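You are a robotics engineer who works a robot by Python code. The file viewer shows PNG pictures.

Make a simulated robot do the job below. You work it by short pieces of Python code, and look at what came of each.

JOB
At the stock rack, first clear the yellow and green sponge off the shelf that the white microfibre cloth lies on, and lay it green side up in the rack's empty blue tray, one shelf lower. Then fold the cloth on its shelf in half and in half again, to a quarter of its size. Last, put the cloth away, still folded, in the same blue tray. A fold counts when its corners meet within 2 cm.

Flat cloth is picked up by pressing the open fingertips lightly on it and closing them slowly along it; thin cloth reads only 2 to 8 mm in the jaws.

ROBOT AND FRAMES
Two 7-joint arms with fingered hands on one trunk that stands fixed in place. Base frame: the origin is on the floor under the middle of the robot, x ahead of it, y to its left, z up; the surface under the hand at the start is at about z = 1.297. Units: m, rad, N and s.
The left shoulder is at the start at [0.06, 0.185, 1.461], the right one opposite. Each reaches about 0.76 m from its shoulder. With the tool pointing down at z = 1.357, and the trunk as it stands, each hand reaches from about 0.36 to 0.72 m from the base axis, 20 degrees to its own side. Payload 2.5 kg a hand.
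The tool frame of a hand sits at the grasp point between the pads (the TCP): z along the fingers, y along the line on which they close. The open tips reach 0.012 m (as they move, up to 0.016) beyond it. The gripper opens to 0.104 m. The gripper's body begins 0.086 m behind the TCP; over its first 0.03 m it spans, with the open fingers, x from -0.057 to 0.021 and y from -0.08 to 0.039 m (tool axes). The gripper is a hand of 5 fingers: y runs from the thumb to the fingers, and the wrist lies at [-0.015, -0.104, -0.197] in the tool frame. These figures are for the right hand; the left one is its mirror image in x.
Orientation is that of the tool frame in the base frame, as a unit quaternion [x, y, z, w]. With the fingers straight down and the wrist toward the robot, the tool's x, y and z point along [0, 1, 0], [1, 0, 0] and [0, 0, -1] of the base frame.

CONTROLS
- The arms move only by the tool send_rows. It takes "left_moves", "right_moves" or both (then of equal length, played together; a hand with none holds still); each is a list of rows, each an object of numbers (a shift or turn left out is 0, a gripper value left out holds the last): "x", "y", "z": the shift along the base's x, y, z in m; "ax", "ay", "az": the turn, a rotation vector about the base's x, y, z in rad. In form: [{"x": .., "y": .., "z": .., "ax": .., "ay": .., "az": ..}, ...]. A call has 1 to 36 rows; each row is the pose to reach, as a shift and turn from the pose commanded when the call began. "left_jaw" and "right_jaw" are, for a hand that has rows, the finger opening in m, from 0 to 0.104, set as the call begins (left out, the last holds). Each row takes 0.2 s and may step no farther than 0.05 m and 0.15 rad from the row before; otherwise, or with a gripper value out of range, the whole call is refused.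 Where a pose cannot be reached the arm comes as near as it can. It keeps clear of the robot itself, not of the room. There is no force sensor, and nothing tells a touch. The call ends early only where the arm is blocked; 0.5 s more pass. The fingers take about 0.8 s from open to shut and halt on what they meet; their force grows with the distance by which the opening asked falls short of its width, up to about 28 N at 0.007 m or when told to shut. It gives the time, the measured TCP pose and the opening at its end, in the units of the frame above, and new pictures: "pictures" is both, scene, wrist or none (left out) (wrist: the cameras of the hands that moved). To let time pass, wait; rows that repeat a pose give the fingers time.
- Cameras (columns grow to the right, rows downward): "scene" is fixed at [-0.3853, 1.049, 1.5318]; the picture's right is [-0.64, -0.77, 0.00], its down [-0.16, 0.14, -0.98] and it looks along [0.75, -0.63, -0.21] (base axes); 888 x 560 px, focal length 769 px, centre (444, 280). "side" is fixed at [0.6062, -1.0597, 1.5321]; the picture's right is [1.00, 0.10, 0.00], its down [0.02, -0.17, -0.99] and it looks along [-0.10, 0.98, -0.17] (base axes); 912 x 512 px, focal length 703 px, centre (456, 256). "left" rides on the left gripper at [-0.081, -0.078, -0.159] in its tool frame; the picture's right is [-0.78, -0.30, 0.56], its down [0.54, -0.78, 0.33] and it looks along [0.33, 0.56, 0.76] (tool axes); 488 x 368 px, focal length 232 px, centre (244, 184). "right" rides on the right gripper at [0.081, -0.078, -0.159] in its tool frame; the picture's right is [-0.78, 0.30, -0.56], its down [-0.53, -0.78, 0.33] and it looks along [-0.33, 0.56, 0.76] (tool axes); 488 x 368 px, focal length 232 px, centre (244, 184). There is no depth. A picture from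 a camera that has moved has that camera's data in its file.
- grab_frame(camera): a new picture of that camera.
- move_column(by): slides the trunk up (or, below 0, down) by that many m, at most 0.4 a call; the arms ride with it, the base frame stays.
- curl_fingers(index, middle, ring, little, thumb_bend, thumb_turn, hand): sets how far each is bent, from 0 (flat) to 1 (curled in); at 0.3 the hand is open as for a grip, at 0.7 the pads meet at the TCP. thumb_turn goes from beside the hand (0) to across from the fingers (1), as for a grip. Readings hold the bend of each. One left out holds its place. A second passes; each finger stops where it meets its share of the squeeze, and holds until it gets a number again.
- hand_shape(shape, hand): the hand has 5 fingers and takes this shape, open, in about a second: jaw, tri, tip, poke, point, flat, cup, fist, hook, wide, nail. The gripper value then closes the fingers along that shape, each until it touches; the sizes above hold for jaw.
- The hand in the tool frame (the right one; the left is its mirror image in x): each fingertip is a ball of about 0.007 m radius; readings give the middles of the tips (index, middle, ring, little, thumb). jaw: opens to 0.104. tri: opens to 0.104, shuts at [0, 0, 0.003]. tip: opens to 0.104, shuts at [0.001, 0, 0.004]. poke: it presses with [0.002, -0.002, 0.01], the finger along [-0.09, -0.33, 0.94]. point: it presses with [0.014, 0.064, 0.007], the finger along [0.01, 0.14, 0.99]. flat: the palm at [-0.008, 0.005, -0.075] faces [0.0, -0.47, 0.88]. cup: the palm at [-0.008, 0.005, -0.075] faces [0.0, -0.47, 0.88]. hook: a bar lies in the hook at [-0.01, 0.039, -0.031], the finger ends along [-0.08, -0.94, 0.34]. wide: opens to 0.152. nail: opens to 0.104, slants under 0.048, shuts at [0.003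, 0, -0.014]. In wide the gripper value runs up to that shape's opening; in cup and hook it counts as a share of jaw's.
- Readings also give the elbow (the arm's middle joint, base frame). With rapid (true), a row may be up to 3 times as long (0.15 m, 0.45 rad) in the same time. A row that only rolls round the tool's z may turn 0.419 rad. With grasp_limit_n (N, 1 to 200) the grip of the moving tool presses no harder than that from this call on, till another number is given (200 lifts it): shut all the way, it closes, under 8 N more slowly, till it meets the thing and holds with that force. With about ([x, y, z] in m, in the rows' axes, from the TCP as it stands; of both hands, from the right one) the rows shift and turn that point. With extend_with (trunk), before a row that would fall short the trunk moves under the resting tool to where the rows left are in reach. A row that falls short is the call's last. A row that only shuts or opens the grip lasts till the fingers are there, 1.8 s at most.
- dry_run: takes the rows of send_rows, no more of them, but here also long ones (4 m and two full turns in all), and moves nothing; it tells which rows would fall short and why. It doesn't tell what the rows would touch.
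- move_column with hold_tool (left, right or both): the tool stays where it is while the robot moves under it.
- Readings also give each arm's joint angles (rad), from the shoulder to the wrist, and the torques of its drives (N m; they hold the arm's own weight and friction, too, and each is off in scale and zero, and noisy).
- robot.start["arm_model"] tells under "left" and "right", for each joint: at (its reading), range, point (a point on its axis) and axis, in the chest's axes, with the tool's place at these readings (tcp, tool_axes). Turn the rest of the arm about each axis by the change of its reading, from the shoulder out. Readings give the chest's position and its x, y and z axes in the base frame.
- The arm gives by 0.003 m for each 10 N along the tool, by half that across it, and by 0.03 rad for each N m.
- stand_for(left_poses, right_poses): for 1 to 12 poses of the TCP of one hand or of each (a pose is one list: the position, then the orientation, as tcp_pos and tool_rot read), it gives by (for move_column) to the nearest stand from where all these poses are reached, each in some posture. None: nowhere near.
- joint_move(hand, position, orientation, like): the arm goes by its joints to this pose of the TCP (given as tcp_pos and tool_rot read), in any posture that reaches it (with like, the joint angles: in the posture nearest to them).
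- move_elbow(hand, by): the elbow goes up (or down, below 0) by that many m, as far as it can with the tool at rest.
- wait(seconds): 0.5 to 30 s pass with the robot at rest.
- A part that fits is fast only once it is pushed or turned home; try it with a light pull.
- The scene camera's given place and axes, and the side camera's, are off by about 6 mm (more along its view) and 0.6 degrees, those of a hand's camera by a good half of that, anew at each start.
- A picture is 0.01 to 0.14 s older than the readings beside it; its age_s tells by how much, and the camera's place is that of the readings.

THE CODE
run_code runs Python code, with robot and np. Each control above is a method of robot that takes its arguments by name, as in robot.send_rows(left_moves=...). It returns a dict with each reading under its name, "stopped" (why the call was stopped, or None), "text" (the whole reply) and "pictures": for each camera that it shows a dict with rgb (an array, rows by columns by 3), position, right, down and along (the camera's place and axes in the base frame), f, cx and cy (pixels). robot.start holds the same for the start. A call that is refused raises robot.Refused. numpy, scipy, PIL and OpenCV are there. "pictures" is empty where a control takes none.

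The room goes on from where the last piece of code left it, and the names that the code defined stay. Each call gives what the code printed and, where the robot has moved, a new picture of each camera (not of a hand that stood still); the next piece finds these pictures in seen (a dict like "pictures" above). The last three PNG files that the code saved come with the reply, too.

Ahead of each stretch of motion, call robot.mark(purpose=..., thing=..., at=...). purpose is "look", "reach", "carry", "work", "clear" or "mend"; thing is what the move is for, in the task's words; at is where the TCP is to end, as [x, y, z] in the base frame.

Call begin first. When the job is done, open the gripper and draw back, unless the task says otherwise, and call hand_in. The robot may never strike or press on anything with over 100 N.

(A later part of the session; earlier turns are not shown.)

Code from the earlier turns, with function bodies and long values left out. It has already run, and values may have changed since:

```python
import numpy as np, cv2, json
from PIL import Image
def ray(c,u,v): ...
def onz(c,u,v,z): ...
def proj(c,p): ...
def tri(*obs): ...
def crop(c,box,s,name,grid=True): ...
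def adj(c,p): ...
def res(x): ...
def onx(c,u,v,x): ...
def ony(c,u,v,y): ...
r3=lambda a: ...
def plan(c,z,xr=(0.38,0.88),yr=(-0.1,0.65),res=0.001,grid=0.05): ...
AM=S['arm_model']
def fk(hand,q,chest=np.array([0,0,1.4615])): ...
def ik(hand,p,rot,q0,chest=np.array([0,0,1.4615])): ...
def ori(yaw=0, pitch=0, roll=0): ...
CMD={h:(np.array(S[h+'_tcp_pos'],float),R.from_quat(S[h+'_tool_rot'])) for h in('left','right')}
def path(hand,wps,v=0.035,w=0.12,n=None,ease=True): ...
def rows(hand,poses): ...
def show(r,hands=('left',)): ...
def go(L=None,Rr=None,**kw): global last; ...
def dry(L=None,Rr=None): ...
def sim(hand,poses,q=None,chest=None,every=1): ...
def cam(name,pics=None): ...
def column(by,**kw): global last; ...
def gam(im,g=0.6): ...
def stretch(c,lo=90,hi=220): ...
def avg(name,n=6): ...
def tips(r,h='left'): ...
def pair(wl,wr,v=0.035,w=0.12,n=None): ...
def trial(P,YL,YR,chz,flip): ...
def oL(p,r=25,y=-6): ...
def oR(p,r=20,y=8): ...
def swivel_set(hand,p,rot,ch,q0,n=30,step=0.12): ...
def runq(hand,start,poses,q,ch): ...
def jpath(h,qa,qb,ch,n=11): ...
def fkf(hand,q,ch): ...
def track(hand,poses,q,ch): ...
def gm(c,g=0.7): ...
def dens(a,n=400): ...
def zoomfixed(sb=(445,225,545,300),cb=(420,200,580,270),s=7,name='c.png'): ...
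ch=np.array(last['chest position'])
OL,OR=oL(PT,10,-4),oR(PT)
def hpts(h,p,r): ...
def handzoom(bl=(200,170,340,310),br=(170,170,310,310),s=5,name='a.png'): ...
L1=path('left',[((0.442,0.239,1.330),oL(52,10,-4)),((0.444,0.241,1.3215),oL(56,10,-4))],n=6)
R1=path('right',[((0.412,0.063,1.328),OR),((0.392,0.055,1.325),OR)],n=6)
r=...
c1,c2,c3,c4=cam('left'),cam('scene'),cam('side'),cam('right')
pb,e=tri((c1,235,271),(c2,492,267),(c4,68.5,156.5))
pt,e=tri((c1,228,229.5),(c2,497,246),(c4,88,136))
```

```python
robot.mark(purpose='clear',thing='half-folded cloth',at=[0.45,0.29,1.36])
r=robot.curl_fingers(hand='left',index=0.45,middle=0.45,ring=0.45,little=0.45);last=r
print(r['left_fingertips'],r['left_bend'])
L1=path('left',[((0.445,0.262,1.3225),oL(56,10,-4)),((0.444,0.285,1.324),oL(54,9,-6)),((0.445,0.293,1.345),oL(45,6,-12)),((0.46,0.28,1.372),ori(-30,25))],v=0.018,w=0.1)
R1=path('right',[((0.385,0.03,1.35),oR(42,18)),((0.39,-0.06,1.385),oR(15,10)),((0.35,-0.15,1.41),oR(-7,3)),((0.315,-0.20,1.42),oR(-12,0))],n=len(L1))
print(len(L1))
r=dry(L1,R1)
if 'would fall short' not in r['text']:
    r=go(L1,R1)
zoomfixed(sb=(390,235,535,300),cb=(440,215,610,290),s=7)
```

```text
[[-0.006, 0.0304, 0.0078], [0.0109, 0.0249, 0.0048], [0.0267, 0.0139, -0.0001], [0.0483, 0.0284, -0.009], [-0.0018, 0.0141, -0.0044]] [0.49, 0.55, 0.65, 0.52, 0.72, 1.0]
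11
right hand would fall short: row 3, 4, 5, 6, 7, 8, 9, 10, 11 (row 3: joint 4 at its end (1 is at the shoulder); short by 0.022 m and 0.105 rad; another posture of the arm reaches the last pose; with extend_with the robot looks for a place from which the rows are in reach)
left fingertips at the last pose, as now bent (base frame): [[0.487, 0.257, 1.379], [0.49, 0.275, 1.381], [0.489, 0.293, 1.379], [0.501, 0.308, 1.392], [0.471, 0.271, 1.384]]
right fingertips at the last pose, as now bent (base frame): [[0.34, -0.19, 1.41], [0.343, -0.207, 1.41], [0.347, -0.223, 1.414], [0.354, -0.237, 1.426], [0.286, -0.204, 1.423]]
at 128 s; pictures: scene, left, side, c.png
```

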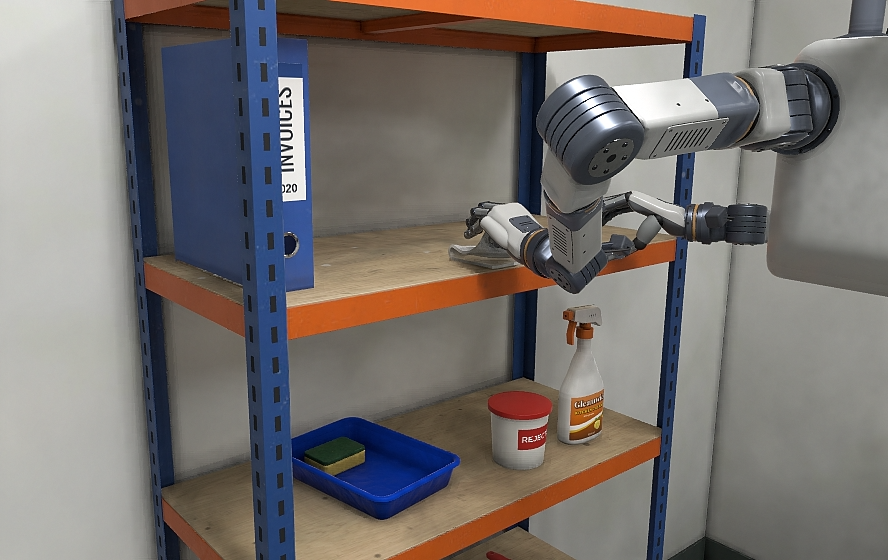

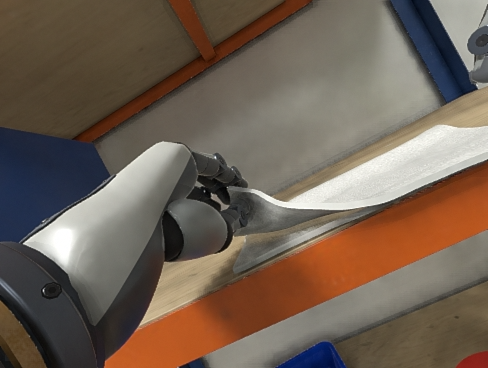

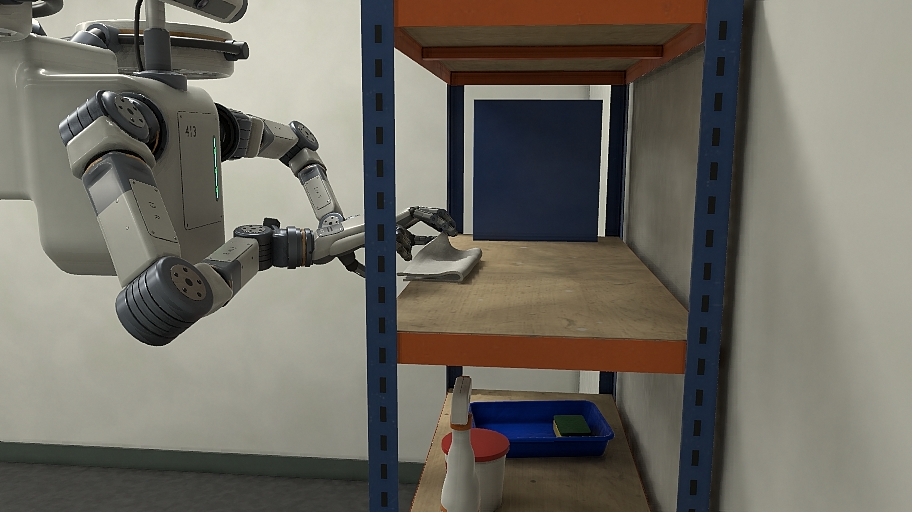

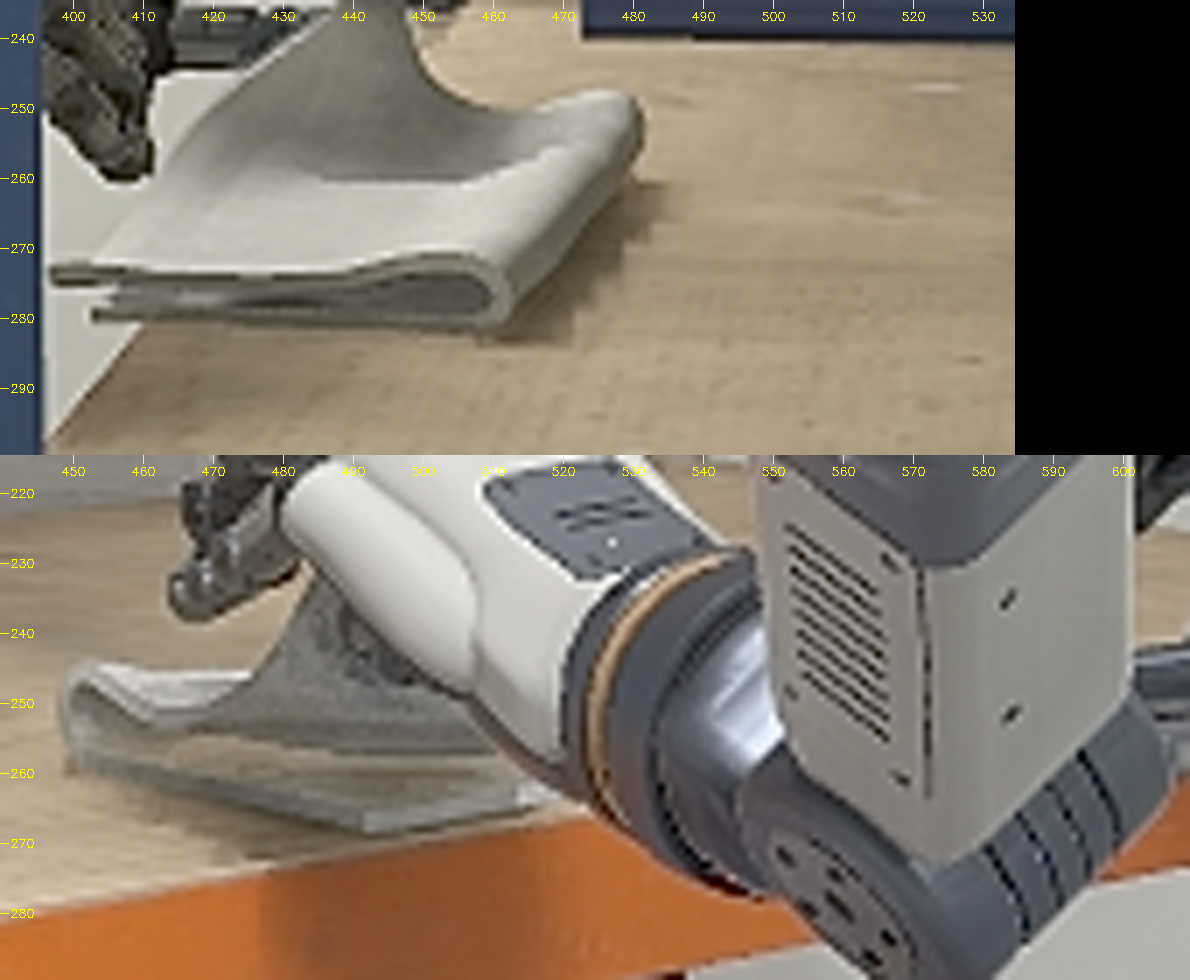

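```python
r=robot.grab_frame(camera='left');print(r.keys())
if 'left_fingertips' in r: print(r['left_fingertips'],r['left_bend']);print(np.round(tips(r),4))
pl,pr=handzoom(bl=(190,140,330,290),br=(40,70,180,220))
```

```text
dict_keys(['stopped', 'text', 'taken', 'pictures'])
at 128 s; pictures: a.png
```

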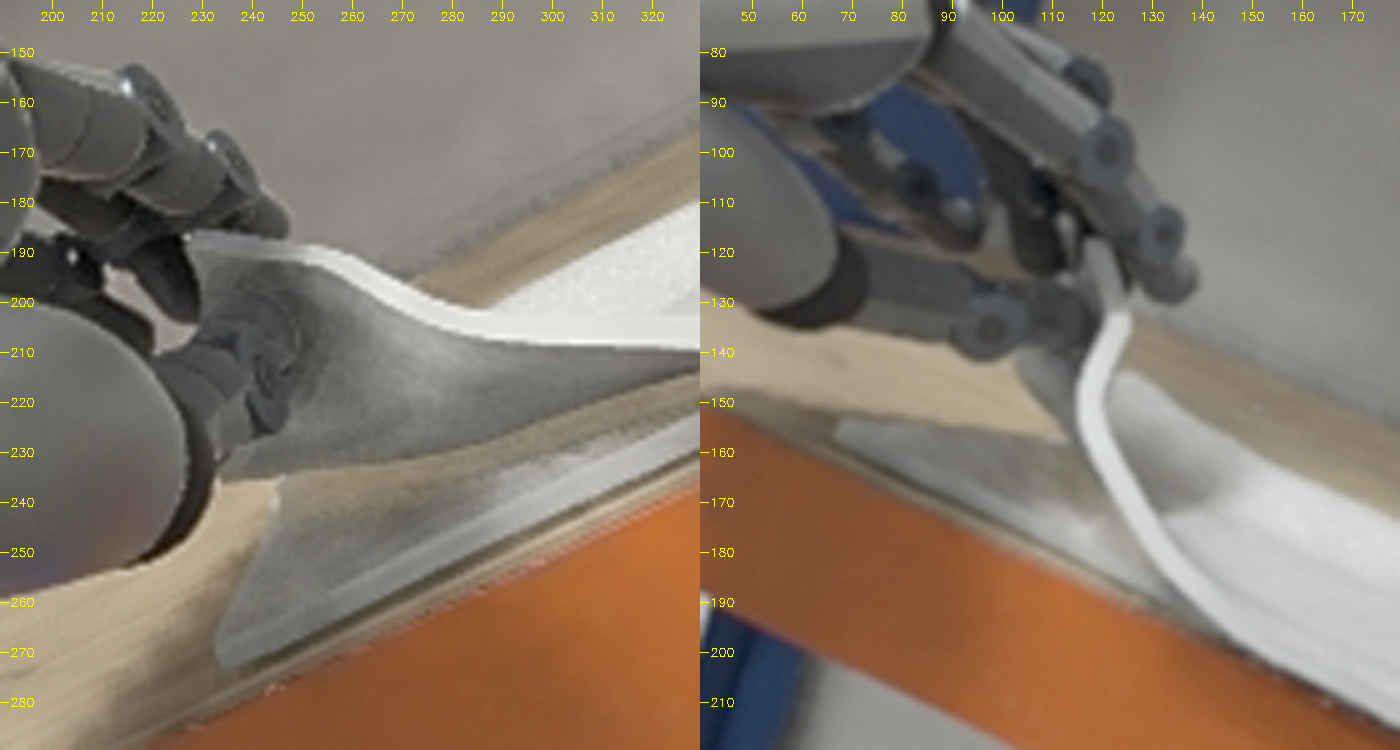

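```python
L1=path('left',[((0.425,0.243,1.322),oL(55,10,-4)),((0.405,0.25,1.326),oL(53,10,-4)),((0.415,0.255,1.36),oL(44,9,-10)),((0.455,0.23,1.375),ori(-35,24,-4))],v=0.016,w=0.1)
R1=path('right',[((0.405,0.04,1.355),ori(12,40,18)),((0.40,0.0,1.39),ori(30,15,10)),((0.31,-0.04,1.42),ori(50,-5,0))],n=len(L1))
print(len(L1))
for h,Pp in(('left',L1),('right',R1)):
    Q,E,err=track(h,Pp,last[h+'_joint angles'],ch);print(np.c_[np.round(Q,2),r3(E),r3(err)][::3],Q[-1].round(2))
r=dry(L1,R1)
if 'would fall short' not in r['text']:
    r=go(L1,R1)
    zoomfixed(sb=(390,235,535,300),cb=(440,215,610,290),s=7)
```

```text
13
[[ 1.31   1.49  -2.2    2.18  -1.29  -0.98   2.57   0.094  0.453  1.514  0.   ]
 [ 1.33   1.69  -2.18   2.3   -1.33  -0.81   2.58   0.042  0.455  1.528  0.   ]
 [ 1.4    1.81  -1.86   2.31  -0.99  -0.24   2.43   0.013  0.452  1.538  0.   ]
 [ 0.5    1.75  -0.8    2.15  -0.72   0.08   2.31   0.056  0.454  1.572  0.   ]
 [-0.35   1.73   0.16   2.01  -0.93   0.32   2.56   0.094  0.451  1.572  0.   ]] [-0.35  1.73  0.16  2.01 -0.93  0.32  2.56]
[[ 0.66   0.59  -1.46   2.33  -0.67  -1.21   1.57   0.206 -0.319  1.352  0.   ]
 [ 0.98   0.73  -1.28   2.45   0.11  -1.21   1.36   0.241 -0.35   1.42   0.   ]
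 [ 1.26   0.81  -1.2    2.35   0.83  -1.17   1.08   0.253 -0.367  1.481  0.   ]
 [ 1.45   0.81  -1.16   2.32   1.27  -1.31   0.79   0.258 -0.368  1.519  0.   ]
 [ 1.56   0.79  -1.13   2.38   1.51  -1.46   0.73   0.263 -0.363  1.542  0.   ]] [ 1.56  0.79 -1.13  2.38  1.51 -1.46  0.73]
every row is in reach
left fingertips at the last pose, as now bent (base frame): [[0.486, 0.2, 1.389], [0.493, 0.216, 1.387], [0.5, 0.231, 1.388], [0.498, 0.249, 1.392], [0.465, 0.22, 1.388]]
right fingertips at the last pose, as now bent (base frame): [[0.323, -0.015, 1.414], [0.336, -0.026, 1.414], [0.349, -0.035, 1.417], [0.363, -0.042, 1.43], [0.291, -0.062, 1.42]]
t 131.2 stopped None chest [-0.0011, 0.0002, 1.5375]
left tcp [0.4549, 0.2302, 1.3742] cmd [0.455 0.23  1.375] roterr [0.001 0.002 0.002] w 0.0091 elbow [0.099, 0.4501, 1.5899]
  q [-0.325, 1.787, 0.086, 2.011, -0.763, 0.269, 2.412] tau [6.22, 6.69, 4.87, -0.38, 0.07, -0.86, 0.06]
right tcp [0.3091, -0.0405, 1.4199] cmd [ 0.31 -0.04  1.42] roterr [-0.002 -0.006 -0.003] w 0.0426 elbow [0.2611, -0.366, 1.5416]
  q [1.562, 0.791, -1.138, 2.388, 1.499, -1.452, 0.737] tau [7.0, -0.83, 3.03, -1.17, -0.56, 0.62, 0.01]
at 131 s; pictures: scene, right, left, side, c.png
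```

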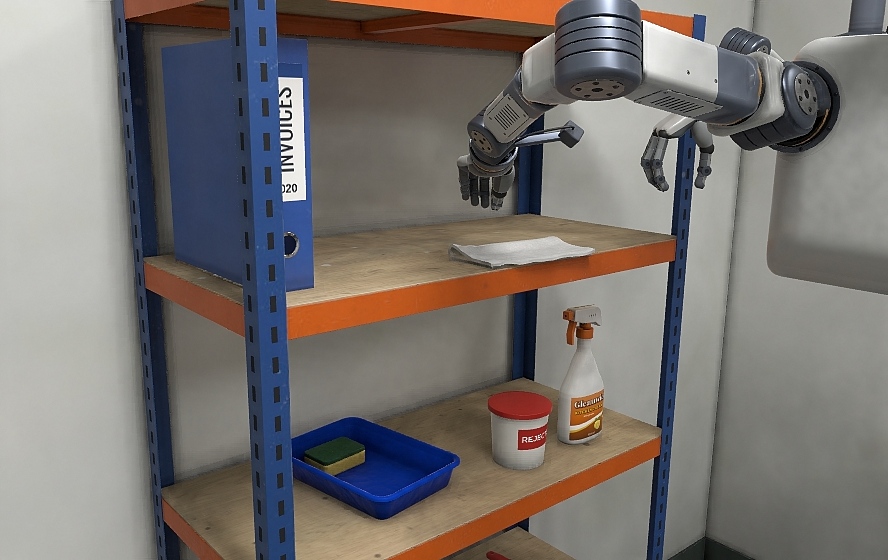

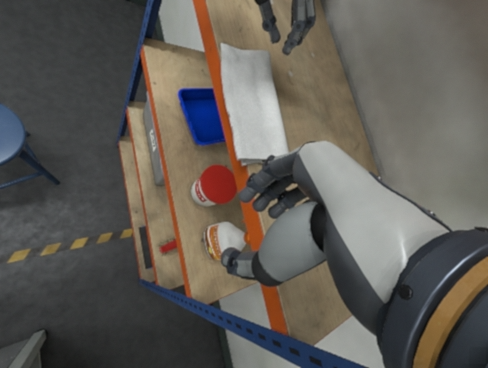

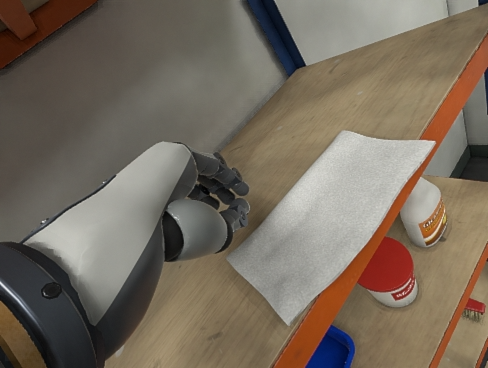

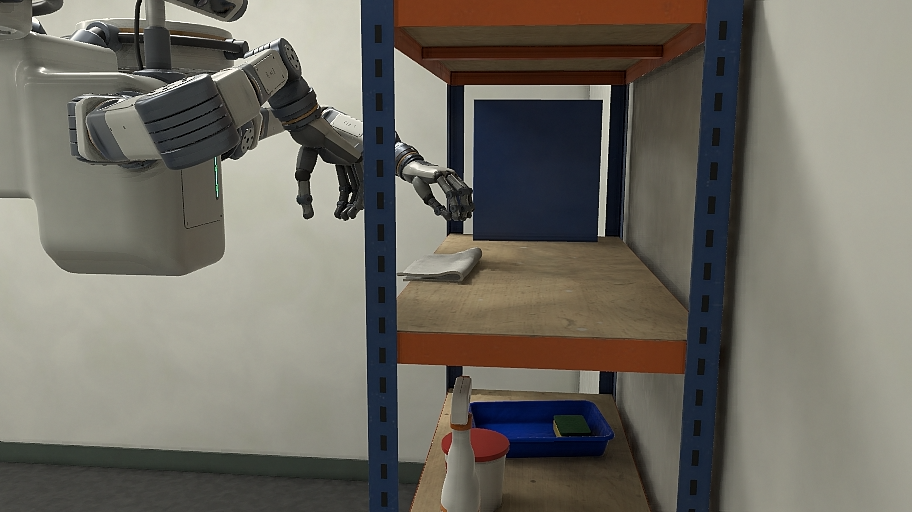

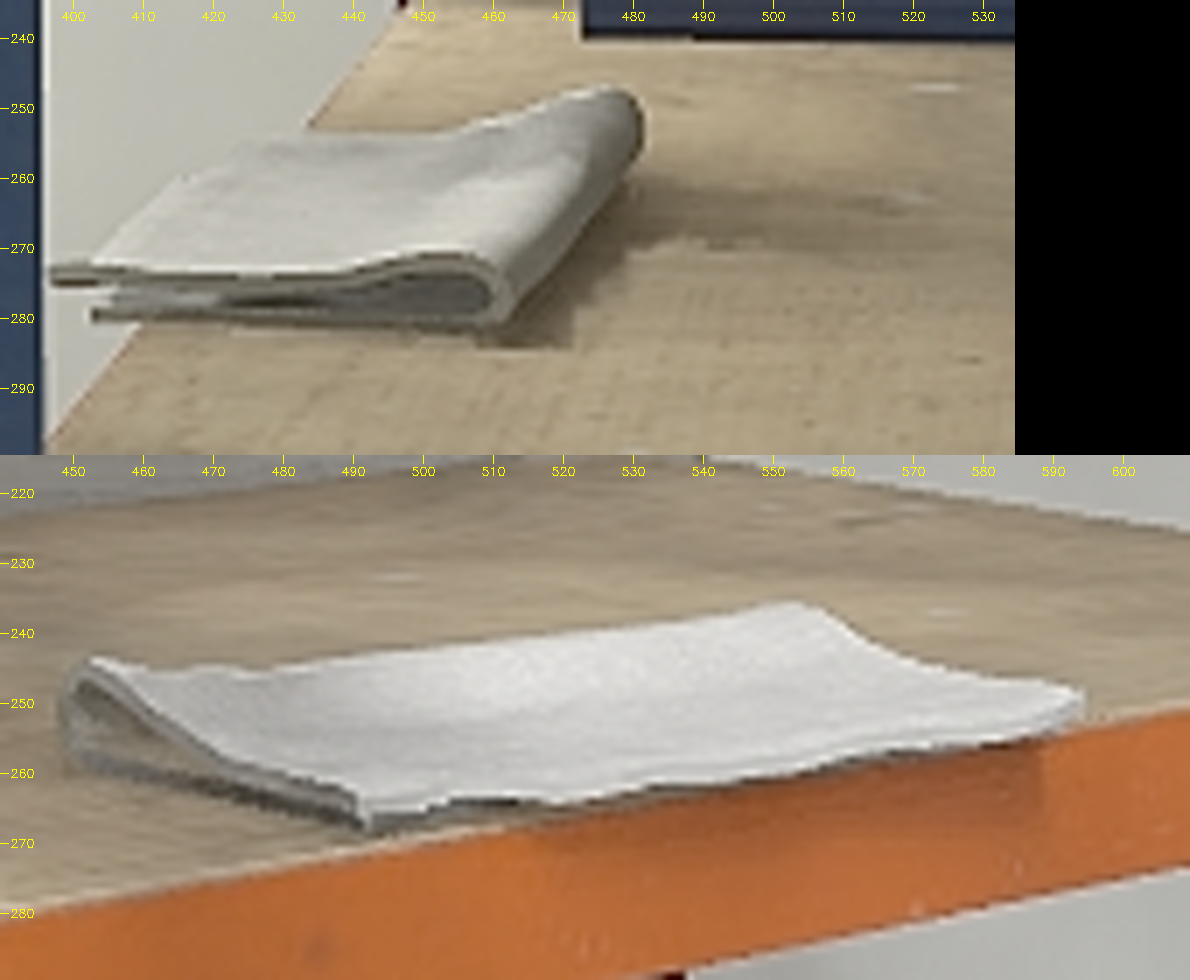

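```python
P19=dict(seen)
c1,c2,c3,c4=cam('left'),cam('scene'),cam('side'),cam('right')
kw=dict(xr=(0.38,0.58),yr=(0.01,0.30),res=0.0005)
Image.fromarray(np.hstack([plan(c1,1.306,**kw),plan(c4,1.306,**kw)])).save('a.png')
ch=np.array(last['chest position'])
qa=np.array(last['left_joint angles'])
for tgt in [(np.array([0.468,0.155,1.375]),ori(-95,1.1))]:
    for q0 in ([1.1,0.7,-0.85,1.5,1.6,-1.45,-0.95],[0.8,0.95,-0.7,1.5,1.6,-1.1,-0.9]):
        qb,e,pts=ik('left',*tgt,np.array(q0),ch);print(np.round(qb,2),e,r3(pts[3]))
        jpath('left',qa,qb,ch)
```

```text
[ 1.21  0.7  -0.81  1.33  1.77 -1.69 -1.05] 1.9843508464945925e-06 [0.266 0.347 1.473]
0.0 tcp [0.454 0.23  1.375] idx [0.481 0.203 1.387] lit [0.505 0.246 1.399] th [0.465 0.219 1.388] wr [0.327 0.353 1.511] el [0.097 0.449 1.588]
0.1 tcp [0.508 0.278 1.424] idx [0.534 0.258 1.445] lit [0.546 0.304 1.459] th [0.516 0.27  1.44 ] wr [0.328 0.378 1.511] el [0.083 0.454 1.562]
0.2 tcp [0.542 0.344 1.453] idx [0.569 0.331 1.479] lit [0.566 0.379 1.494] th [0.549 0.339 1.47 ] wr [0.331 0.396 1.507] el [0.079 0.455 1.535]
0.3 tcp [0.558 0.409 1.451] idx [0.586 0.402 1.478] lit [0.572 0.448 1.492] th [0.565 0.405 1.468] wr [0.339 0.407 1.499] el [0.083 0.453 1.507]
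0.4 tcp [0.561 0.449 1.419] idx [0.593 0.448 1.442] lit [0.573 0.49  1.459] th [0.571 0.446 1.436] wr [0.353 0.409 1.492] el [0.096 0.448 1.481]
0.5 tcp [0.558 0.452 1.372] idx [0.595 0.452 1.388] lit [0.576 0.494 1.409] th [0.572 0.45  1.386] wr [0.373 0.403 1.488] el [0.116 0.438 1.46 ]
0.6 tcp [0.552 0.416 1.33 ] idx [0.591 0.412 1.336] lit [0.583 0.456 1.359] th [0.569 0.412 1.34 ] wr [0.397 0.388 1.488] el [0.142 0.426 1.446]
0.7 tcp [0.542 0.353 1.307] idx [0.579 0.339 1.305] lit [0.588 0.383 1.327] th [0.559 0.345 1.313] wr [0.424 0.366 1.496] el [0.173 0.41  1.44 ]
0.8 tcp [0.524 0.28  1.309] idx [0.553 0.253 1.303] lit [0.581 0.29  1.321] th [0.538 0.266 1.314] wr [0.45  0.337 1.512] el [0.205 0.392 1.442]
0.9 tcp [0.499 0.211 1.334] idx [0.511 0.174 1.328] lit [0.554 0.194 1.343] th [0.505 0.193 1.339] wr [0.474 0.301 1.537] el [0.237 0.371 1.453]
1.0 tcp [0.468 0.155 1.375] idx [0.459 0.116 1.372] lit [0.506 0.112 1.387] th [0.463 0.137 1.381] wr [0.492 0.262 1.57 ] el [0.266 0.347 1.473]
[ 1.2   0.69 -0.8   1.33  1.76 -1.7  -1.05] 4.312883962688772e-06 [0.266 0.347 1.472]
0.0 tcp [0.454 0.23  1.375] idx [0.481 0.203 1.387] lit [0.505 0.246 1.399] th [0.465 0.219 1.388] wr [0.327 0.353 1.511] el [0.097 0.449 1.588]
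0.1 tcp [0.508 0.278 1.424] idx [0.535 0.258 1.446] lit [0.546 0.304 1.46 ] th [0.516 0.27  1.44 ] wr [0.328 0.378 1.511] el [0.083 0.454 1.562]
0.2 tcp [0.542 0.345 1.454] idx [0.569 0.331 1.48 ] lit [0.567 0.379 1.494] th [0.549 0.339 1.471] wr [0.331 0.396 1.507] el [0.079 0.455 1.535]
0.3 tcp [0.558 0.409 1.452] idx [0.587 0.402 1.478] lit [0.572 0.448 1.493] th [0.565 0.405 1.469] wr [0.339 0.407 1.5  ] el [0.083 0.453 1.507]
0.4 tcp [0.561 0.45  1.42 ] idx [0.593 0.448 1.443] lit [0.572 0.491 1.46 ] th [0.571 0.447 1.436] wr [0.353 0.409 1.492] el [0.096 0.447 1.481]
0.5 tcp [0.558 0.452 1.373] idx [0.595 0.453 1.389] lit [0.576 0.495 1.409] th [0.572 0.45  1.387] wr [0.373 0.403 1.488] el [0.116 0.438 1.46 ]
0.6 tcp [0.552 0.417 1.33 ] idx [0.591 0.413 1.336] lit [0.583 0.457 1.36 ] th [0.569 0.413 1.34 ] wr [0.397 0.388 1.488] el [0.142 0.426 1.445]
0.7 tcp [0.542 0.354 1.307] idx [0.579 0.34  1.305] lit [0.588 0.384 1.327] th [0.558 0.346 1.313] wr [0.423 0.366 1.496] el [0.173 0.41  1.439]
0.8 tcp [0.524 0.281 1.309] idx [0.553 0.253 1.303] lit [0.581 0.29  1.321] th [0.538 0.267 1.314] wr [0.45  0.337 1.513] el [0.205 0.391 1.441]
0.9 tcp [0.499 0.211 1.334] idx [0.511 0.174 1.328] lit [0.555 0.194 1.343] th [0.505 0.193 1.339] wr [0.474 0.301 1.537] el [0.237 0.37  1.452]
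1.0 tcp [0.468 0.155 1.375] idx [0.459 0.116 1.372] lit [0.506 0.112 1.387] th [0.463 0.137 1.381] wr [0.492 0.262 1.57 ] el [0.266 0.347 1.472]
at 131 s; pictures: a.png
```

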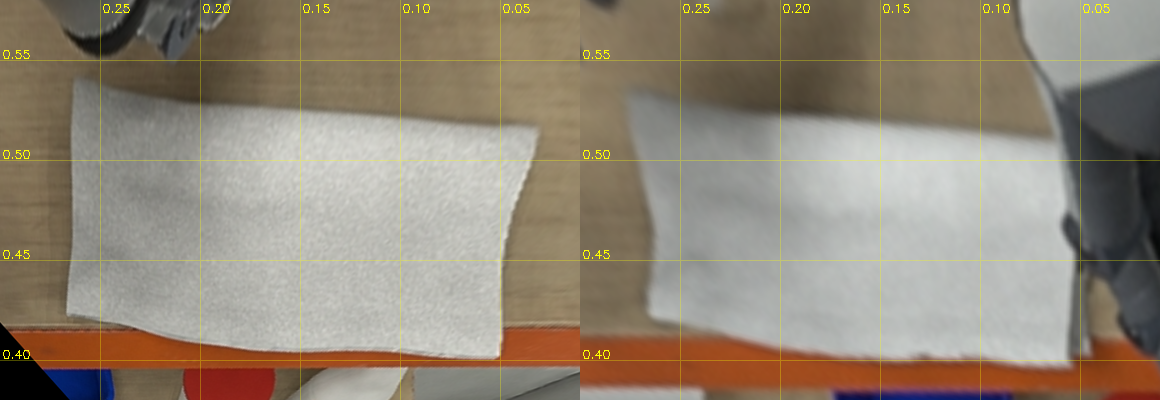

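```python
tgt=((0.468,0.155,1.345),ori(-95,1.1))
for name,wps in [('direct',[tgt]),
                 ('pitch first',[((0.45,0.21,1.37),ori(-35,0)),tgt]),
                 ('via right',[((0.45,0.16,1.37),ori(-20,12)),((0.46,0.14,1.36),ori(-50,2)),tgt]),
                 ('via right2',[((0.46,0.17,1.37),ori(-10,20)),((0.47,0.14,1.36),ori(-30,2)),tgt]),
                 ('via low',[((0.45,0.18,1.35),ori(-15,28)),((0.47,0.15,1.35),ori(-20,5)),tgt]),
                 ('via fwd',[((0.50,0.19,1.365),ori(-15,25)),((0.50,0.15,1.36),ori(-30,3)),tgt])]:
    L1=path('left',wps,v=0.03,w=0.1)
    Q,E,err=track('left',L1,qa,ch);print(name,len(L1),Q[-1].round(2),r3(E[-1]),err.max().round(3),'elbow zmax',E[:,2].max().round(3))
for q,el in swivel_set('left',*CMD['left'],ch,qa,n=14,step=0.3): print(np.round(q,2),r3(el))
```

```text
direct 14 [-1.13  2.44  0.82  1.34 -0.41  1.1   1.63] [0.259 0.349 1.617] 0.0 elbow zmax 1.617
pitch first 17 [-1.15  2.42  0.86  1.34 -0.44  1.11  1.65] [0.259 0.352 1.613] 0.0 elbow zmax 1.707
via right 19 [-1.04  2.51  0.63  1.34 -0.22  1.07  1.51] [0.262 0.334 1.638] 0.009 elbow zmax 1.733
via right2 23 [-1.04  2.52  0.62  1.34 -0.21  1.06  1.5 ] [0.262 0.333 1.639] 0.044 elbow zmax 1.728
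via low 24 [-1.    2.57  0.53  1.34 -0.11  1.05  1.44] [0.263 0.324 1.648] 0.023 elbow zmax 1.717
via fwd 22 [-1.12  2.44  0.81  1.34 -0.4   1.1   1.62] [0.259 0.348 1.619] 0.035 elbow zmax 1.714
[-0.49  2.57 -0.33  2.01  1.46  0.71  0.61] [0.18  0.338 1.725]
[-0.49  2.57 -0.33  2.01  1.46  0.71  0.61] [0.18  0.338 1.725]
[-0.49  2.57 -0.33  2.01  1.46  0.71  0.61] [0.18  0.338 1.725]
[-0.49  2.57 -0.33  2.01  1.46  0.71  0.61] [0.18  0.338 1.725]
[-0.44  2.45 -0.27  2.01  1.36  0.59  0.65] [0.164 0.362 1.714]
[-0.4   2.31 -0.21  2.01  1.19  0.44  0.74] [0.146 0.388 1.695]
[-0.36  2.2  -0.16  2.01  0.99  0.34  0.88] [0.133 0.406 1.676]
[-0.34  2.12 -0.12  2.01  0.77  0.28  1.05] [0.124 0.417 1.662]
[-0.33  2.06 -0.09  2.01  0.55  0.24  1.24] [0.119 0.424 1.65 ]
[-0.32  2.01 -0.07  2.01  0.33  0.22  1.43] [0.114 0.43  1.64 ]
[-0.32  1.97 -0.04  2.01  0.11  0.21  1.63] [0.111 0.434 1.631]
[-0.32  1.93 -0.02  2.01 -0.11  0.21  1.83] [0.107 0.438 1.622]
[-0.31  1.89  0.01  2.01 -0.33  0.22  2.03] [0.104 0.441 1.612]
[-0.32  1.85  0.04  2.01 -0.54  0.24  2.22] [0.101 0.445 1.601]
[-0.33  1.79  0.1   2.01 -0.76  0.27  2.41] [0.097 0.448 1.588]
[-0.39  1.72  0.2   2.01 -0.95  0.33  2.57] [0.094 0.452 1.571]
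[-0.52  1.67  0.36  2.01 -1.07  0.38  2.66] [0.091 0.453 1.557]
[-0.7   1.64  0.57  2.01 -1.13  0.41  2.7 ] [0.09  0.454 1.548]
[-0.91  1.62  0.79  2.01 -1.16  0.43  2.72] [0.09  0.454 1.544]
[-1.11  1.61  1.    2.01 -1.18  0.44  2.73] [0.089 0.454 1.54 ]
[-1.15  1.61  1.04  2.01 -1.18  0.44  2.73] [0.089 0.454 1.54 ]
[-1.15  1.61  1.04  2.01 -1.18  0.44  2.73] [0.089 0.454 1.54 ]
[-1.15  1.61  1.04  2.01 -1.18  0.44  2.73] [0.089 0.454 1.54 ]
[-1.15  1.61  1.04  2.01 -1.18  0.44  2.73] [0.089 0.454 1.54 ]
[-1.15  1.61  1.04  2.01 -1.18  0.44  2.73] [0.089 0.454 1.54 ]
[-1.15  1.61  1.04  2.01 -1.18  0.44  2.73] [0.089 0.454 1.54 ]
[-1.15  1.61  1.04  2.01 -1.18  0.44  2.73] [0.089 0.454 1.54 ]
[-1.15  1.61  1.04  2.01 -1.18  0.44  2.73] [0.089 0.454 1.54 ]
[-1.15  1.61  1.04  2.01 -1.18  0.44  2.73] [0.089 0.454 1.54 ]
at 131 s; pictures: none, as the robot has not moved
```

```python
T0=np.array(last['left_fingertips'])
def jstats(qa,qb):
    A=[]
    for t in np.linspace(0,1,15):
        p,Rm,pts,_=fkf('left',qa+(qb-qa)*t,ch);tp=p+T0@Rm.T
        A.append(np.r_[p,tp[:,2].min(),tp[:,1].max(),pts[5][2]])
    A=np.array(A);return A
out=[]
for yaw in(-25,-40,-55):
  for pit in(5,15,25):
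    for pos in((0.45,0.2,1.385),(0.42,0.2,1.39),(0.46,0.16,1.385)):
      tg=(np.array(pos),ori(yaw,pit))
      for q0 in ([0.6,1.2,-0.7,2.1,0.9,-0.7,0.4],[0.2,1.35,-0.3,2.1,0.9,-0.7,0.4]):
        Q,E,err=track('left',[tg],np.array(q0),ch);qb=Q[-1]
        if err[-1]>1e-3 or qb[1]>1.45 or qb[5]>-0.3: continue
        A=jstats(qa,qb);ln=np.linalg.norm(np.diff(A[:,:3],axis=0),axis=1).sum()
        out.append((ln,yaw,pit,pos,qb.round(2),A[:,3].min().round(3),A[:,4].max().round(3),A[:,5].max().round(3),r3(E[-1])))
for o in sorted(out,key=lambda o:o[0])[:10]: print(round(o[0],3),*o[1:])
```

```text
0.192 -25 25 (0.45, 0.2, 1.385) [ 0.24  1.37 -0.23  2.28  1.01 -0.7   0.49] 1.386 0.279 1.52 [0.092 0.449 1.485]
0.214 -25 25 (0.46, 0.16, 1.385) [ 0.63  1.23 -0.6   2.29  0.84 -0.84  0.63] 1.386 0.279 1.52 [0.132 0.436 1.466]
0.238 -40 25 (0.46, 0.16, 1.385) [ 0.71  1.29 -0.68  2.13  1.38 -0.64  0.04] 1.386 0.296 1.52 [0.127 0.441 1.482]
0.24 -40 25 (0.45, 0.2, 1.385) [ 0.33  1.38 -0.29  2.09  1.62 -0.63 -0.21] 1.386 0.309 1.52 [0.095 0.449 1.489]
0.244 -25 25 (0.46, 0.16, 1.385) [ 0.45  1.1  -0.36  2.29  0.86 -0.96  0.5 ] 1.386 0.292 1.52 [0.132 0.422 1.429]
0.268 -25 15 (0.42, 0.2, 1.39) [ 0.42  1.35 -0.26  2.32  1.18 -0.99  0.45] 1.386 0.301 1.553 [0.102 0.448 1.487]
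0.27 -25 15 (0.45, 0.2, 1.385) [ 0.76  1.31 -0.62  2.2   1.17 -0.95  0.42] 1.386 0.32 1.548 [0.126 0.443 1.49 ]
0.271 -40 25 (0.46, 0.16, 1.385) [ 0.5   1.17 -0.4   2.13  1.34 -0.78 -0.  ] 1.386 0.308 1.52 [0.129 0.431 1.449]
0.298 -40 15 (0.42, 0.2, 1.39) [ 0.44  1.37 -0.28  2.17  1.55 -0.91 -0.05] 1.386 0.323 1.554 [0.102 0.449 1.492]
0.299 -25 15 (0.46, 0.16, 1.385) [ 0.83  1.11 -0.67  2.21  1.02 -1.11  0.52] 1.386 0.319 1.548 [0.166 0.422 1.462]
at 131 s; pictures: none, as the robot has not moved
```

```python
tg=(np.array([0.46,0.17,1.385]),ori(-25,22))
Q,E,err=track('left',[tg],np.array([0.6,1.15,-0.55,2.25,0.9,-0.9,0.55]),ch);qb=Q[-1];print(qb.round(2),err,jstats(qa,qb)[:,3:].round(3).T)
sav=dict(CMD);CMD['left']=tg
press=(np.array([0.468,0.152,1.3132]),ori(-95,1.1))
L1=path('left',[((0.465,0.158,1.365),ori(-55,6)),((0.468,0.152,1.342),ori(-93,1.1)),press],v=0.03,w=0.12)
Q,E,err=track('left',L1,qb,ch);print(Q[::3].round(2),Q[-1].round(2),r3(E[-1]),err.max())
CMD.update(sav)
if Q[-1][1]<1.3 and err.max()<1e-3:
    robot.mark(purpose='reach',thing='half-folded cloth',at=[0.468,0.152,1.313])
    r=robot.joint_move(hand='left',position=[float(x) for x in tg[0]],orientation=[float(x) for x in tg[1].as_quat()],like=[float(x) for x in qb]);last=r
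    CMD['left']=tg;show(r)
    r=dry(L1)
    if 'would fall short' not in r['text'] and not last['stopped']:
        r=go(L1,left_jaw=0.104,grasp_limit_n=200);print(np.round(tips(r),4),r['left_fingertips'],r['left_shape'])
```

```text
[ 0.61  1.21 -0.53  2.26  0.94 -0.91  0.53] [0.00000063] [[1.386 1.41  1.431 1.448 1.462 1.47  1.474 1.473 1.467 1.458 1.447 1.434 1.421 1.408 1.396]
 [0.246 0.247 0.252 0.261 0.27  0.28  0.289 0.294 0.295 0.291 0.282 0.267 0.247 0.222 0.194]
 [1.511 1.51  1.51  1.509 1.508 1.508 1.507 1.508 1.508 1.51  1.512 1.515 1.519 1.523 1.529]]
[[ 0.65  1.2  -0.55  2.23  1.02 -0.92  0.44]
 [ 0.83  1.07 -0.63  2.    1.38 -1.08 -0.04]
 [ 0.97  0.92 -0.7   1.75  1.58 -1.31 -0.44]
 [ 1.06  0.79 -0.74  1.52  1.69 -1.5  -0.81]
 [ 1.08  0.7  -0.8   1.35  1.71 -1.61 -1.1 ]] [ 1.06  0.69 -0.81  1.34  1.7  -1.6  -1.13] [0.255 0.346 1.444] 0.0001869175006202259
t 134.4 stopped None chest [-0.0012, 0.0001, 1.5378]
left tcp [0.46, 0.1693, 1.3841] cmd [0.46  0.17  1.385] roterr [-0.001 -0.002 -0.001] w 0.0091 elbow [0.1364, 0.439, 1.5906]
  q [-0.784, 1.876, 0.649, 2.267, 0.737, -0.501, 1.079] tau [5.99, 3.18, 4.79, -0.79, -0.52, 0.45, 0.03]
every row is in reach
left fingertips at the last pose, as now bent (base frame): [[0.459, 0.114, 1.31], [0.475, 0.111, 1.31], [0.491, 0.11, 1.314], [0.506, 0.107, 1.326], [0.463, 0.134, 1.32]]
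t 137.9 stopped None chest [0.0002, -0.0009, 1.5401]
left tcp [0.4685, 0.1517, 1.3146] cmd [0.468  0.152  1.3132] roterr [ 0.001 -0.001  0.001] w 0.0965 elbow [0.2692, 0.3405, 1.6164]
  q [-1.162, 2.475, 0.735, 1.34, 2.812, -1.018, -1.606] tau [9.64, 1.63, 3.81, -1.72, 0.49, 0.03, -0.02]
[[0.4573 0.0937 1.3134]
 [0.474  0.092  1.3113]
 [0.4902 0.0901 1.316 ]
 [0.5064 0.0924 1.3343]
 [0.4738 0.2123 1.312 ]] [[-0.0062, 0.0587, 0.0023], [0.0106, 0.0589, 0.0044], [0.0269, 0.0595, -0.0003], [0.0429, 0.0562, -0.0187], [0.0001, -0.0609, 0.0015]] jaw
at 138 s; pictures: scene, left, side
```

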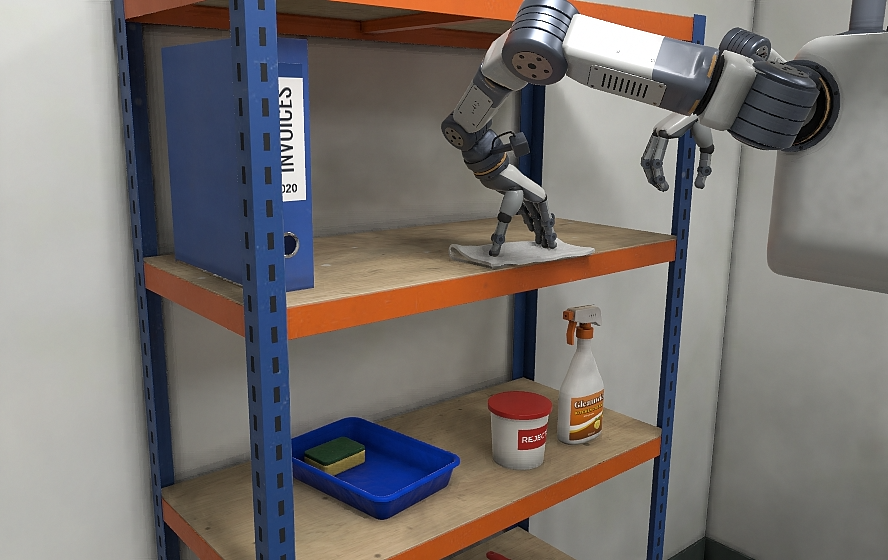

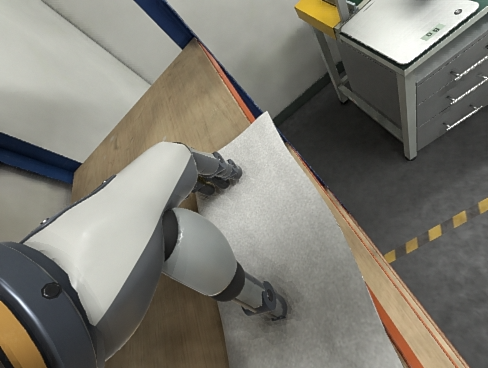

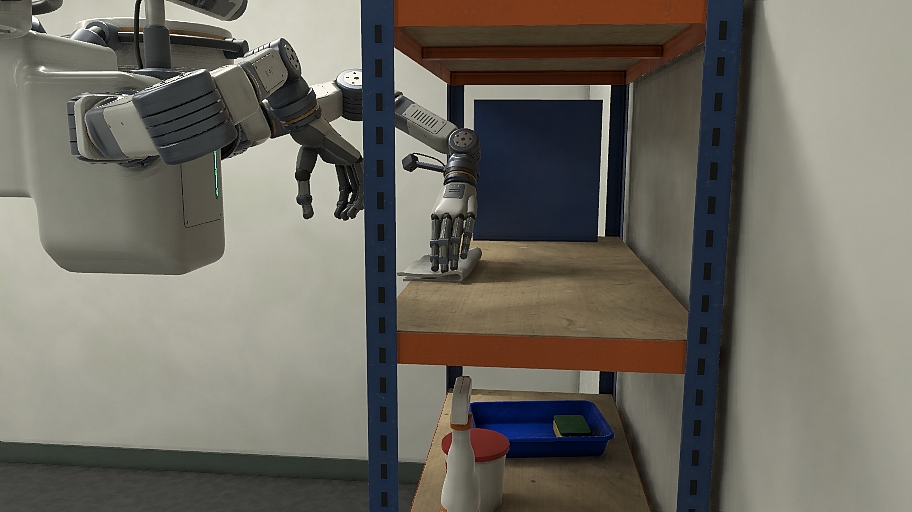

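```python
ch=np.array(last['chest position']);qa=np.array(last['left_joint angles'])
sav=dict(CMD)
for yc in(0.18,0.20,0.22,0.24):
    CMD.update(sav)
    L1=path('left',[((0.478,0.16,1.3122),ori(-90,1.1)),((0.505,yc-0.02,1.3122),ori(-50,1.1)),((0.503,yc,1.3122),ori(0,1.1))],v=0.02,w=0.1);CMD['left']=L1[-1]
    L2=path('left',[((0.50,yc,1.345),ori(0,4)),((0.465,yc,1.362),oL(28,6,-3)),((0.425,yc,1.355),oL(45,10,-4)),((0.395,yc,1.33),OL),((0.39,yc,1.305),OL)],v=0.03,w=0.1);CMD['left']=L2[-1]
    sq=[(0.43,1.298,49,1),(0.43,1.33,49,1),(0.447,1.352,41,1),(0.475,1.372,27,.95),(0.51,1.377,12,.85),(0.545,1.367,-2,.7),(0.568,1.35,-10,.6),(0.585,1.33,-19,.4)]
    L3=path('left',[((x,yc,z),oL(p,10*k,-4)) for x,z,p,k in sq],v=0.016,w=0.09)
    Q,E,err=track('left',L1+L2+L3,qa,ch)
    n1,n2=len(L1),len(L1)+len(L2)
    print(yc);print(np.c_[Q.round(2),r3(E),r3(err)][[0,n1//2,n1-1,n1+4,n1+8,n2-3,n2-1,n2+4,n2+8,n2+12,-1]],err[:n1].max(),err[n1:n2].max(),err[n2:].max())
CMD.update(sav)
```

```text
0.18
[[-1.15   2.48   0.7    1.33   2.84  -1.    -1.61   0.268  0.34   1.616  0.001]
 [-0.9    2.54   0.38   1.68   2.86  -0.27  -0.86   0.249  0.33   1.667  0.   ]
 [-0.75   2.57  -0.02   1.99   2.86   0.29   0.06   0.229  0.332  1.692  0.099]
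 [-0.58   2.57   0.06   2.29   2.86   0.7   -0.34   0.201  0.33   1.719  0.035]
 [-0.82   2.41  -0.02   2.47   2.55   1.31  -0.43   0.22   0.364  1.663  0.   ]
 [-1.15   2.32  -0.02   2.47   2.25   1.63  -0.54   0.236  0.382  1.598  0.   ]
 [-1.15   2.36   0.02   2.41   2.2    1.75  -0.53   0.244  0.373  1.6    0.077]
 [-1.15   2.54  -0.01   2.35   2.39   1.69  -0.34   0.271  0.338  1.612  0.015]
 [-0.66   2.57  -0.03   2.39   2.7    1.02  -0.25   0.214  0.332  1.707  0.   ]
 [-0.55   2.57   0.05   2.07   2.86   0.32  -0.14   0.196  0.33   1.723  0.029]
 [-1.15   2.57   0.87   0.98   2.11  -0.98   0.33   0.28   0.318  1.624  0.085]] 0.0993365602962325 0.09846294626661939 0.08454781736490397
0.2
[[-1.15   2.48   0.7    1.33   2.84  -1.    -1.61   0.268  0.34   1.616  0.001]
 [-0.89   2.48   0.37   1.65   2.86  -0.32  -0.92   0.242  0.344  1.662  0.   ]
 [-0.74   2.57  -0.04   1.97   2.86   0.25   0.04   0.228  0.332  1.693  0.092]
 [-0.56   2.57  -0.     2.27   2.86   0.66  -0.32   0.197  0.331  1.722  0.021]
 [-0.74   2.32  -0.11   2.45   2.47   1.22  -0.43   0.198  0.383  1.661  0.   ]
 [-1.05   2.18  -0.1    2.45   2.15   1.5   -0.53   0.202  0.407  1.599  0.   ]
 [-1.15   2.16   0.01   2.37   2.09   1.56  -0.56   0.205  0.409  1.583  0.046]
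 [-1.13   2.37  -0.03   2.32   2.28   1.56  -0.39   0.244  0.373  1.604  0.   ]
 [-0.62   2.56  -0.13   2.36   2.6    0.99  -0.18   0.207  0.336  1.71   0.   ]
 [-0.54   2.57   0.02   2.05   2.86   0.27  -0.18   0.193  0.331  1.725  0.018]
 [-1.15   2.57   0.83   0.95   2.16  -0.98   0.26   0.28   0.319  1.623  0.075]] 0.091682054531031 0.09078209553183098 0.07454590563837005
0.22
[[-1.15   2.48   0.7    1.33   2.84  -0.99  -1.61   0.268  0.34   1.616  0.001]
 [-0.89   2.43   0.36   1.63   2.86  -0.36  -0.97   0.235  0.355  1.657  0.   ]
 [-0.74   2.57  -0.06   1.94   2.86   0.22   0.     0.227  0.332  1.694  0.082]
 [-0.53   2.57  -0.06   2.24   2.86   0.61  -0.32   0.192  0.332  1.724  0.01 ]
 [-0.65   2.23  -0.2    2.42   2.39   1.12  -0.42   0.174  0.4    1.658  0.   ]
 [-0.89   2.03  -0.21   2.41   2.06   1.34  -0.52   0.163  0.428  1.598  0.   ]
 [-1.15   1.97  -0.04   2.34   1.99   1.37  -0.55   0.164  0.433  1.565  0.   ]
 [-1.06   2.18  -0.05   2.29   2.16   1.4   -0.43   0.204  0.406  1.598  0.   ]
 [-0.56   2.42  -0.17   2.33   2.53   0.89  -0.24   0.184  0.364  1.7    0.   ]
 [-0.52   2.57   0.     2.02   2.86   0.23  -0.23   0.19   0.331  1.727  0.005]
 [-1.15   2.57   0.79   0.92   2.22  -0.98   0.19   0.28   0.319  1.622  0.066]] 0.08244974565730297 0.08147806730855534 0.06638115568919764
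0.24
[[-1.15   2.48   0.7    1.33   2.84  -0.99  -1.61   0.268  0.34   1.616  0.001]
 [-0.89   2.38   0.35   1.59   2.86  -0.41  -1.02   0.228  0.365  1.652  0.   ]
 [-0.73   2.57  -0.08   1.91   2.86   0.18  -0.04   0.225  0.332  1.695  0.071]
 [-0.51   2.57  -0.11   2.22   2.86   0.56  -0.33   0.187  0.333  1.728  0.   ]
 [-0.53   2.13  -0.3    2.38   2.31   1.    -0.42   0.146  0.416  1.65   0.   ]
 [-0.66   1.92  -0.4    2.37   1.98   1.19  -0.49   0.126  0.441  1.595  0.   ]
 [-0.82   1.72  -0.26   2.3    1.87   1.11  -0.56   0.1    0.452  1.551  0.   ]
 [-0.7    1.48  -0.07   2.25   1.98   0.74  -0.71   0.059  0.453  1.508  0.   ]
 [-0.43   2.13  -0.18   2.3    2.55   0.68  -0.49   0.137  0.414  1.66   0.   ]
 [-0.5    2.51  -0.02   1.99   2.86   0.18  -0.3    0.182  0.343  1.722  0.   ]
 [-1.15   2.57   0.74   0.88   2.28  -0.98   0.12   0.28   0.32   1.622  0.06 ]] 0.0713734449529939 0.07035475218466919 0.06043820824033426
at 138 s; pictures: none, as the robot has not moved
```

```python
def track2(hand,poses,q,ch):
    rg=np.array(AM[hand]['range']);Q=[];E=[];err=[];q=np.array(q,float)
    for p,r in poses:
        Rt=r.as_matrix()
        for it in range(40):
            a,Rm,pts,ax=fkf(hand,q,ch)
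            e=np.r_[p-a,0.2*cv2.Rodrigues(Rt@Rm.T)[0].ravel()]
            if np.linalg.norm(e)<2e-4: break
            J=np.vstack([np.cross(ax,a-pts).T,0.2*ax.T]);free=np.ones(7,bool)
            for k in range(3):
                Jf=J*free;dq=Jf.T@np.linalg.solve(Jf@Jf.T+1e-5*np.eye(6),e)
                bad=((q<=rg[:,0]+1e-6)&(dq<0))|((q>=rg[:,1]-1e-6)&(dq>0))
                if not bad.any(): break
                free&=~bad
            m=np.abs(dq).max()
            if m>0.05: dq*=0.05/m
            q=np.clip(q+dq,rg[:,0],rg[:,1])
        Q.append(q.copy());E.append(pts[3]);err.append(np.linalg.norm(e))
    return np.array(Q),np.array(E),np.array(err)
sav=dict(CMD)
for yc,xm in((0.25,0.505),(0.27,0.52),(0.25,0.54)):
    CMD.update(sav)
    L1=path('left',[((0.48,0.165,1.3122),ori(-92,1.1)),((xm,yc-0.015,1.3122),ori(-55,1.1)),((0.503,yc,1.3122),ori(0,1.1))],v=0.02,w=0.1)
    r=robot.dry_run(left_moves=rows('left',L1));print(r['text'][:200])
    CMD['left']=L1[-1]
    L2=path('left',[((0.495,yc,1.345),ori(0,3)),((0.44,yc,1.37),ori(0,8)),((0.36,yc+0.02,1.38),ori(0,12))],v=0.03,w=0.1);CMD['left']=L2[-1]
    Q,E,err=track2('left',L1+L2,qa,ch)
    print(yc,len(L1));print(np.c_[Q.round(2),r3(E),r3(err)][1::3],Q[-1].round(2))
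CMD.update(sav)
```

```text
every row is in reach
left fingertips at the last pose, as now bent (base frame): [[0.562, 0.244, 1.31], [0.562, 0.261, 1.309], [0.562, 0.277, 1.313], [0.56, 0.293, 1.332], [0.447, 0.25, 1.309]]
0.25 19
[[-1.15   2.47   0.68   1.3    2.86  -1.    -1.61   0.267  0.342  1.615  0.001]
 [-1.1    2.38   0.61   1.32   2.86  -0.86  -1.45   0.249  0.362  1.617  0.   ]
 [-1.     2.33   0.48   1.44   2.85  -0.65  -1.24   0.231  0.375  1.63   0.   ]
 [-0.85   2.37   0.3    1.61   2.86  -0.38  -0.97   0.221  0.369  1.655  0.   ]
 [-0.76   2.5    0.12   1.75   2.86  -0.12  -0.63   0.224  0.343  1.685  0.   ]
 [-0.72   2.57   0.02   1.83   2.86   0.04  -0.36   0.225  0.331  1.697  0.018]
 [-0.66   2.57  -0.02   1.87   2.86   0.07  -0.28   0.215  0.332  1.707  0.029]
 [-0.32   2.57  -0.22   2.23   2.86   0.25  -0.33   0.15   0.335  1.746  0.025]
 [-0.03   2.57  -0.49   2.51   2.86   0.37  -0.47   0.084  0.339  1.761  0.012]] [ 0.01  2.57 -0.52  2.51  2.86  0.32 -0.49]
left hand would fall short: row 17 (row 17: joint 2 at its end (1 is at the shoulder); short by 0.004 m and 0.087 rad; another posture of the arm reaches the last pose; with extend_with the robot look
0.27 19
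[[-1.15   2.47   0.68   1.29   2.86  -1.    -1.61   0.267  0.342  1.615  0.002]
 [-1.15   2.38   0.64   1.23   2.86  -0.92  -1.47   0.253  0.361  1.61   0.   ]
 [-1.07   2.32   0.54   1.3    2.85  -0.74  -1.28   0.237  0.374  1.617  0.   ]
 [-0.92   2.34   0.36   1.48   2.84  -0.47  -1.     0.224  0.374  1.641  0.   ]
 [-0.79   2.45   0.15   1.65   2.86  -0.2   -0.69   0.224  0.353  1.674  0.   ]
 [-0.72   2.57   0.     1.78   2.86   0.01  -0.36   0.225  0.331  1.697  0.012]
 [-0.65   2.57  -0.05   1.85   2.86   0.05  -0.28   0.213  0.332  1.708  0.022]
 [-0.31   2.57  -0.26   2.2    2.86   0.22  -0.35   0.147  0.335  1.747  0.018]
 [-0.     2.57  -0.53   2.49   2.86   0.34  -0.5    0.078  0.34   1.761  0.005]] [ 0.04  2.57 -0.58  2.51  2.86  0.33 -0.52]
left hand would fall short: row 4, 5, 6 (row 4: joint 1, 5 at its end (1 is at the shoulder); short by 0.01 m and 0.052 rad; another posture of the arm reaches the last pose; with extend_with the robo
0.25 19
[[-1.15   2.47   0.68   1.29   2.86  -1.    -1.61   0.267  0.341  1.615  0.002]
 [-1.15   2.43   0.65   1.22   2.86  -0.89  -1.44   0.26   0.352  1.612  0.005]
 [-1.14   2.4    0.61   1.22   2.86  -0.75  -1.25   0.255  0.358  1.612  0.   ]
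 [-0.99   2.41   0.42   1.41   2.85  -0.47  -0.96   0.242  0.359  1.638  0.   ]
 [-0.85   2.52   0.2    1.6    2.86  -0.19  -0.62   0.24   0.337  1.673  0.   ]
 [-0.75   2.57   0.05   1.78   2.86   0.02  -0.35   0.229  0.33   1.693  0.019]
 [-0.66   2.57  -0.02   1.87   2.86   0.07  -0.28   0.215  0.332  1.707  0.029]
 [-0.32   2.57  -0.22   2.23   2.86   0.25  -0.33   0.15   0.335  1.746  0.025]
 [-0.03   2.57  -0.49   2.51   2.86   0.37  -0.47   0.084  0.339  1.761  0.012]] [ 0.01  2.57 -0.52  2.51  2.86  0.32 -0.49]
at 142 s; pictures: scene, left, side
```

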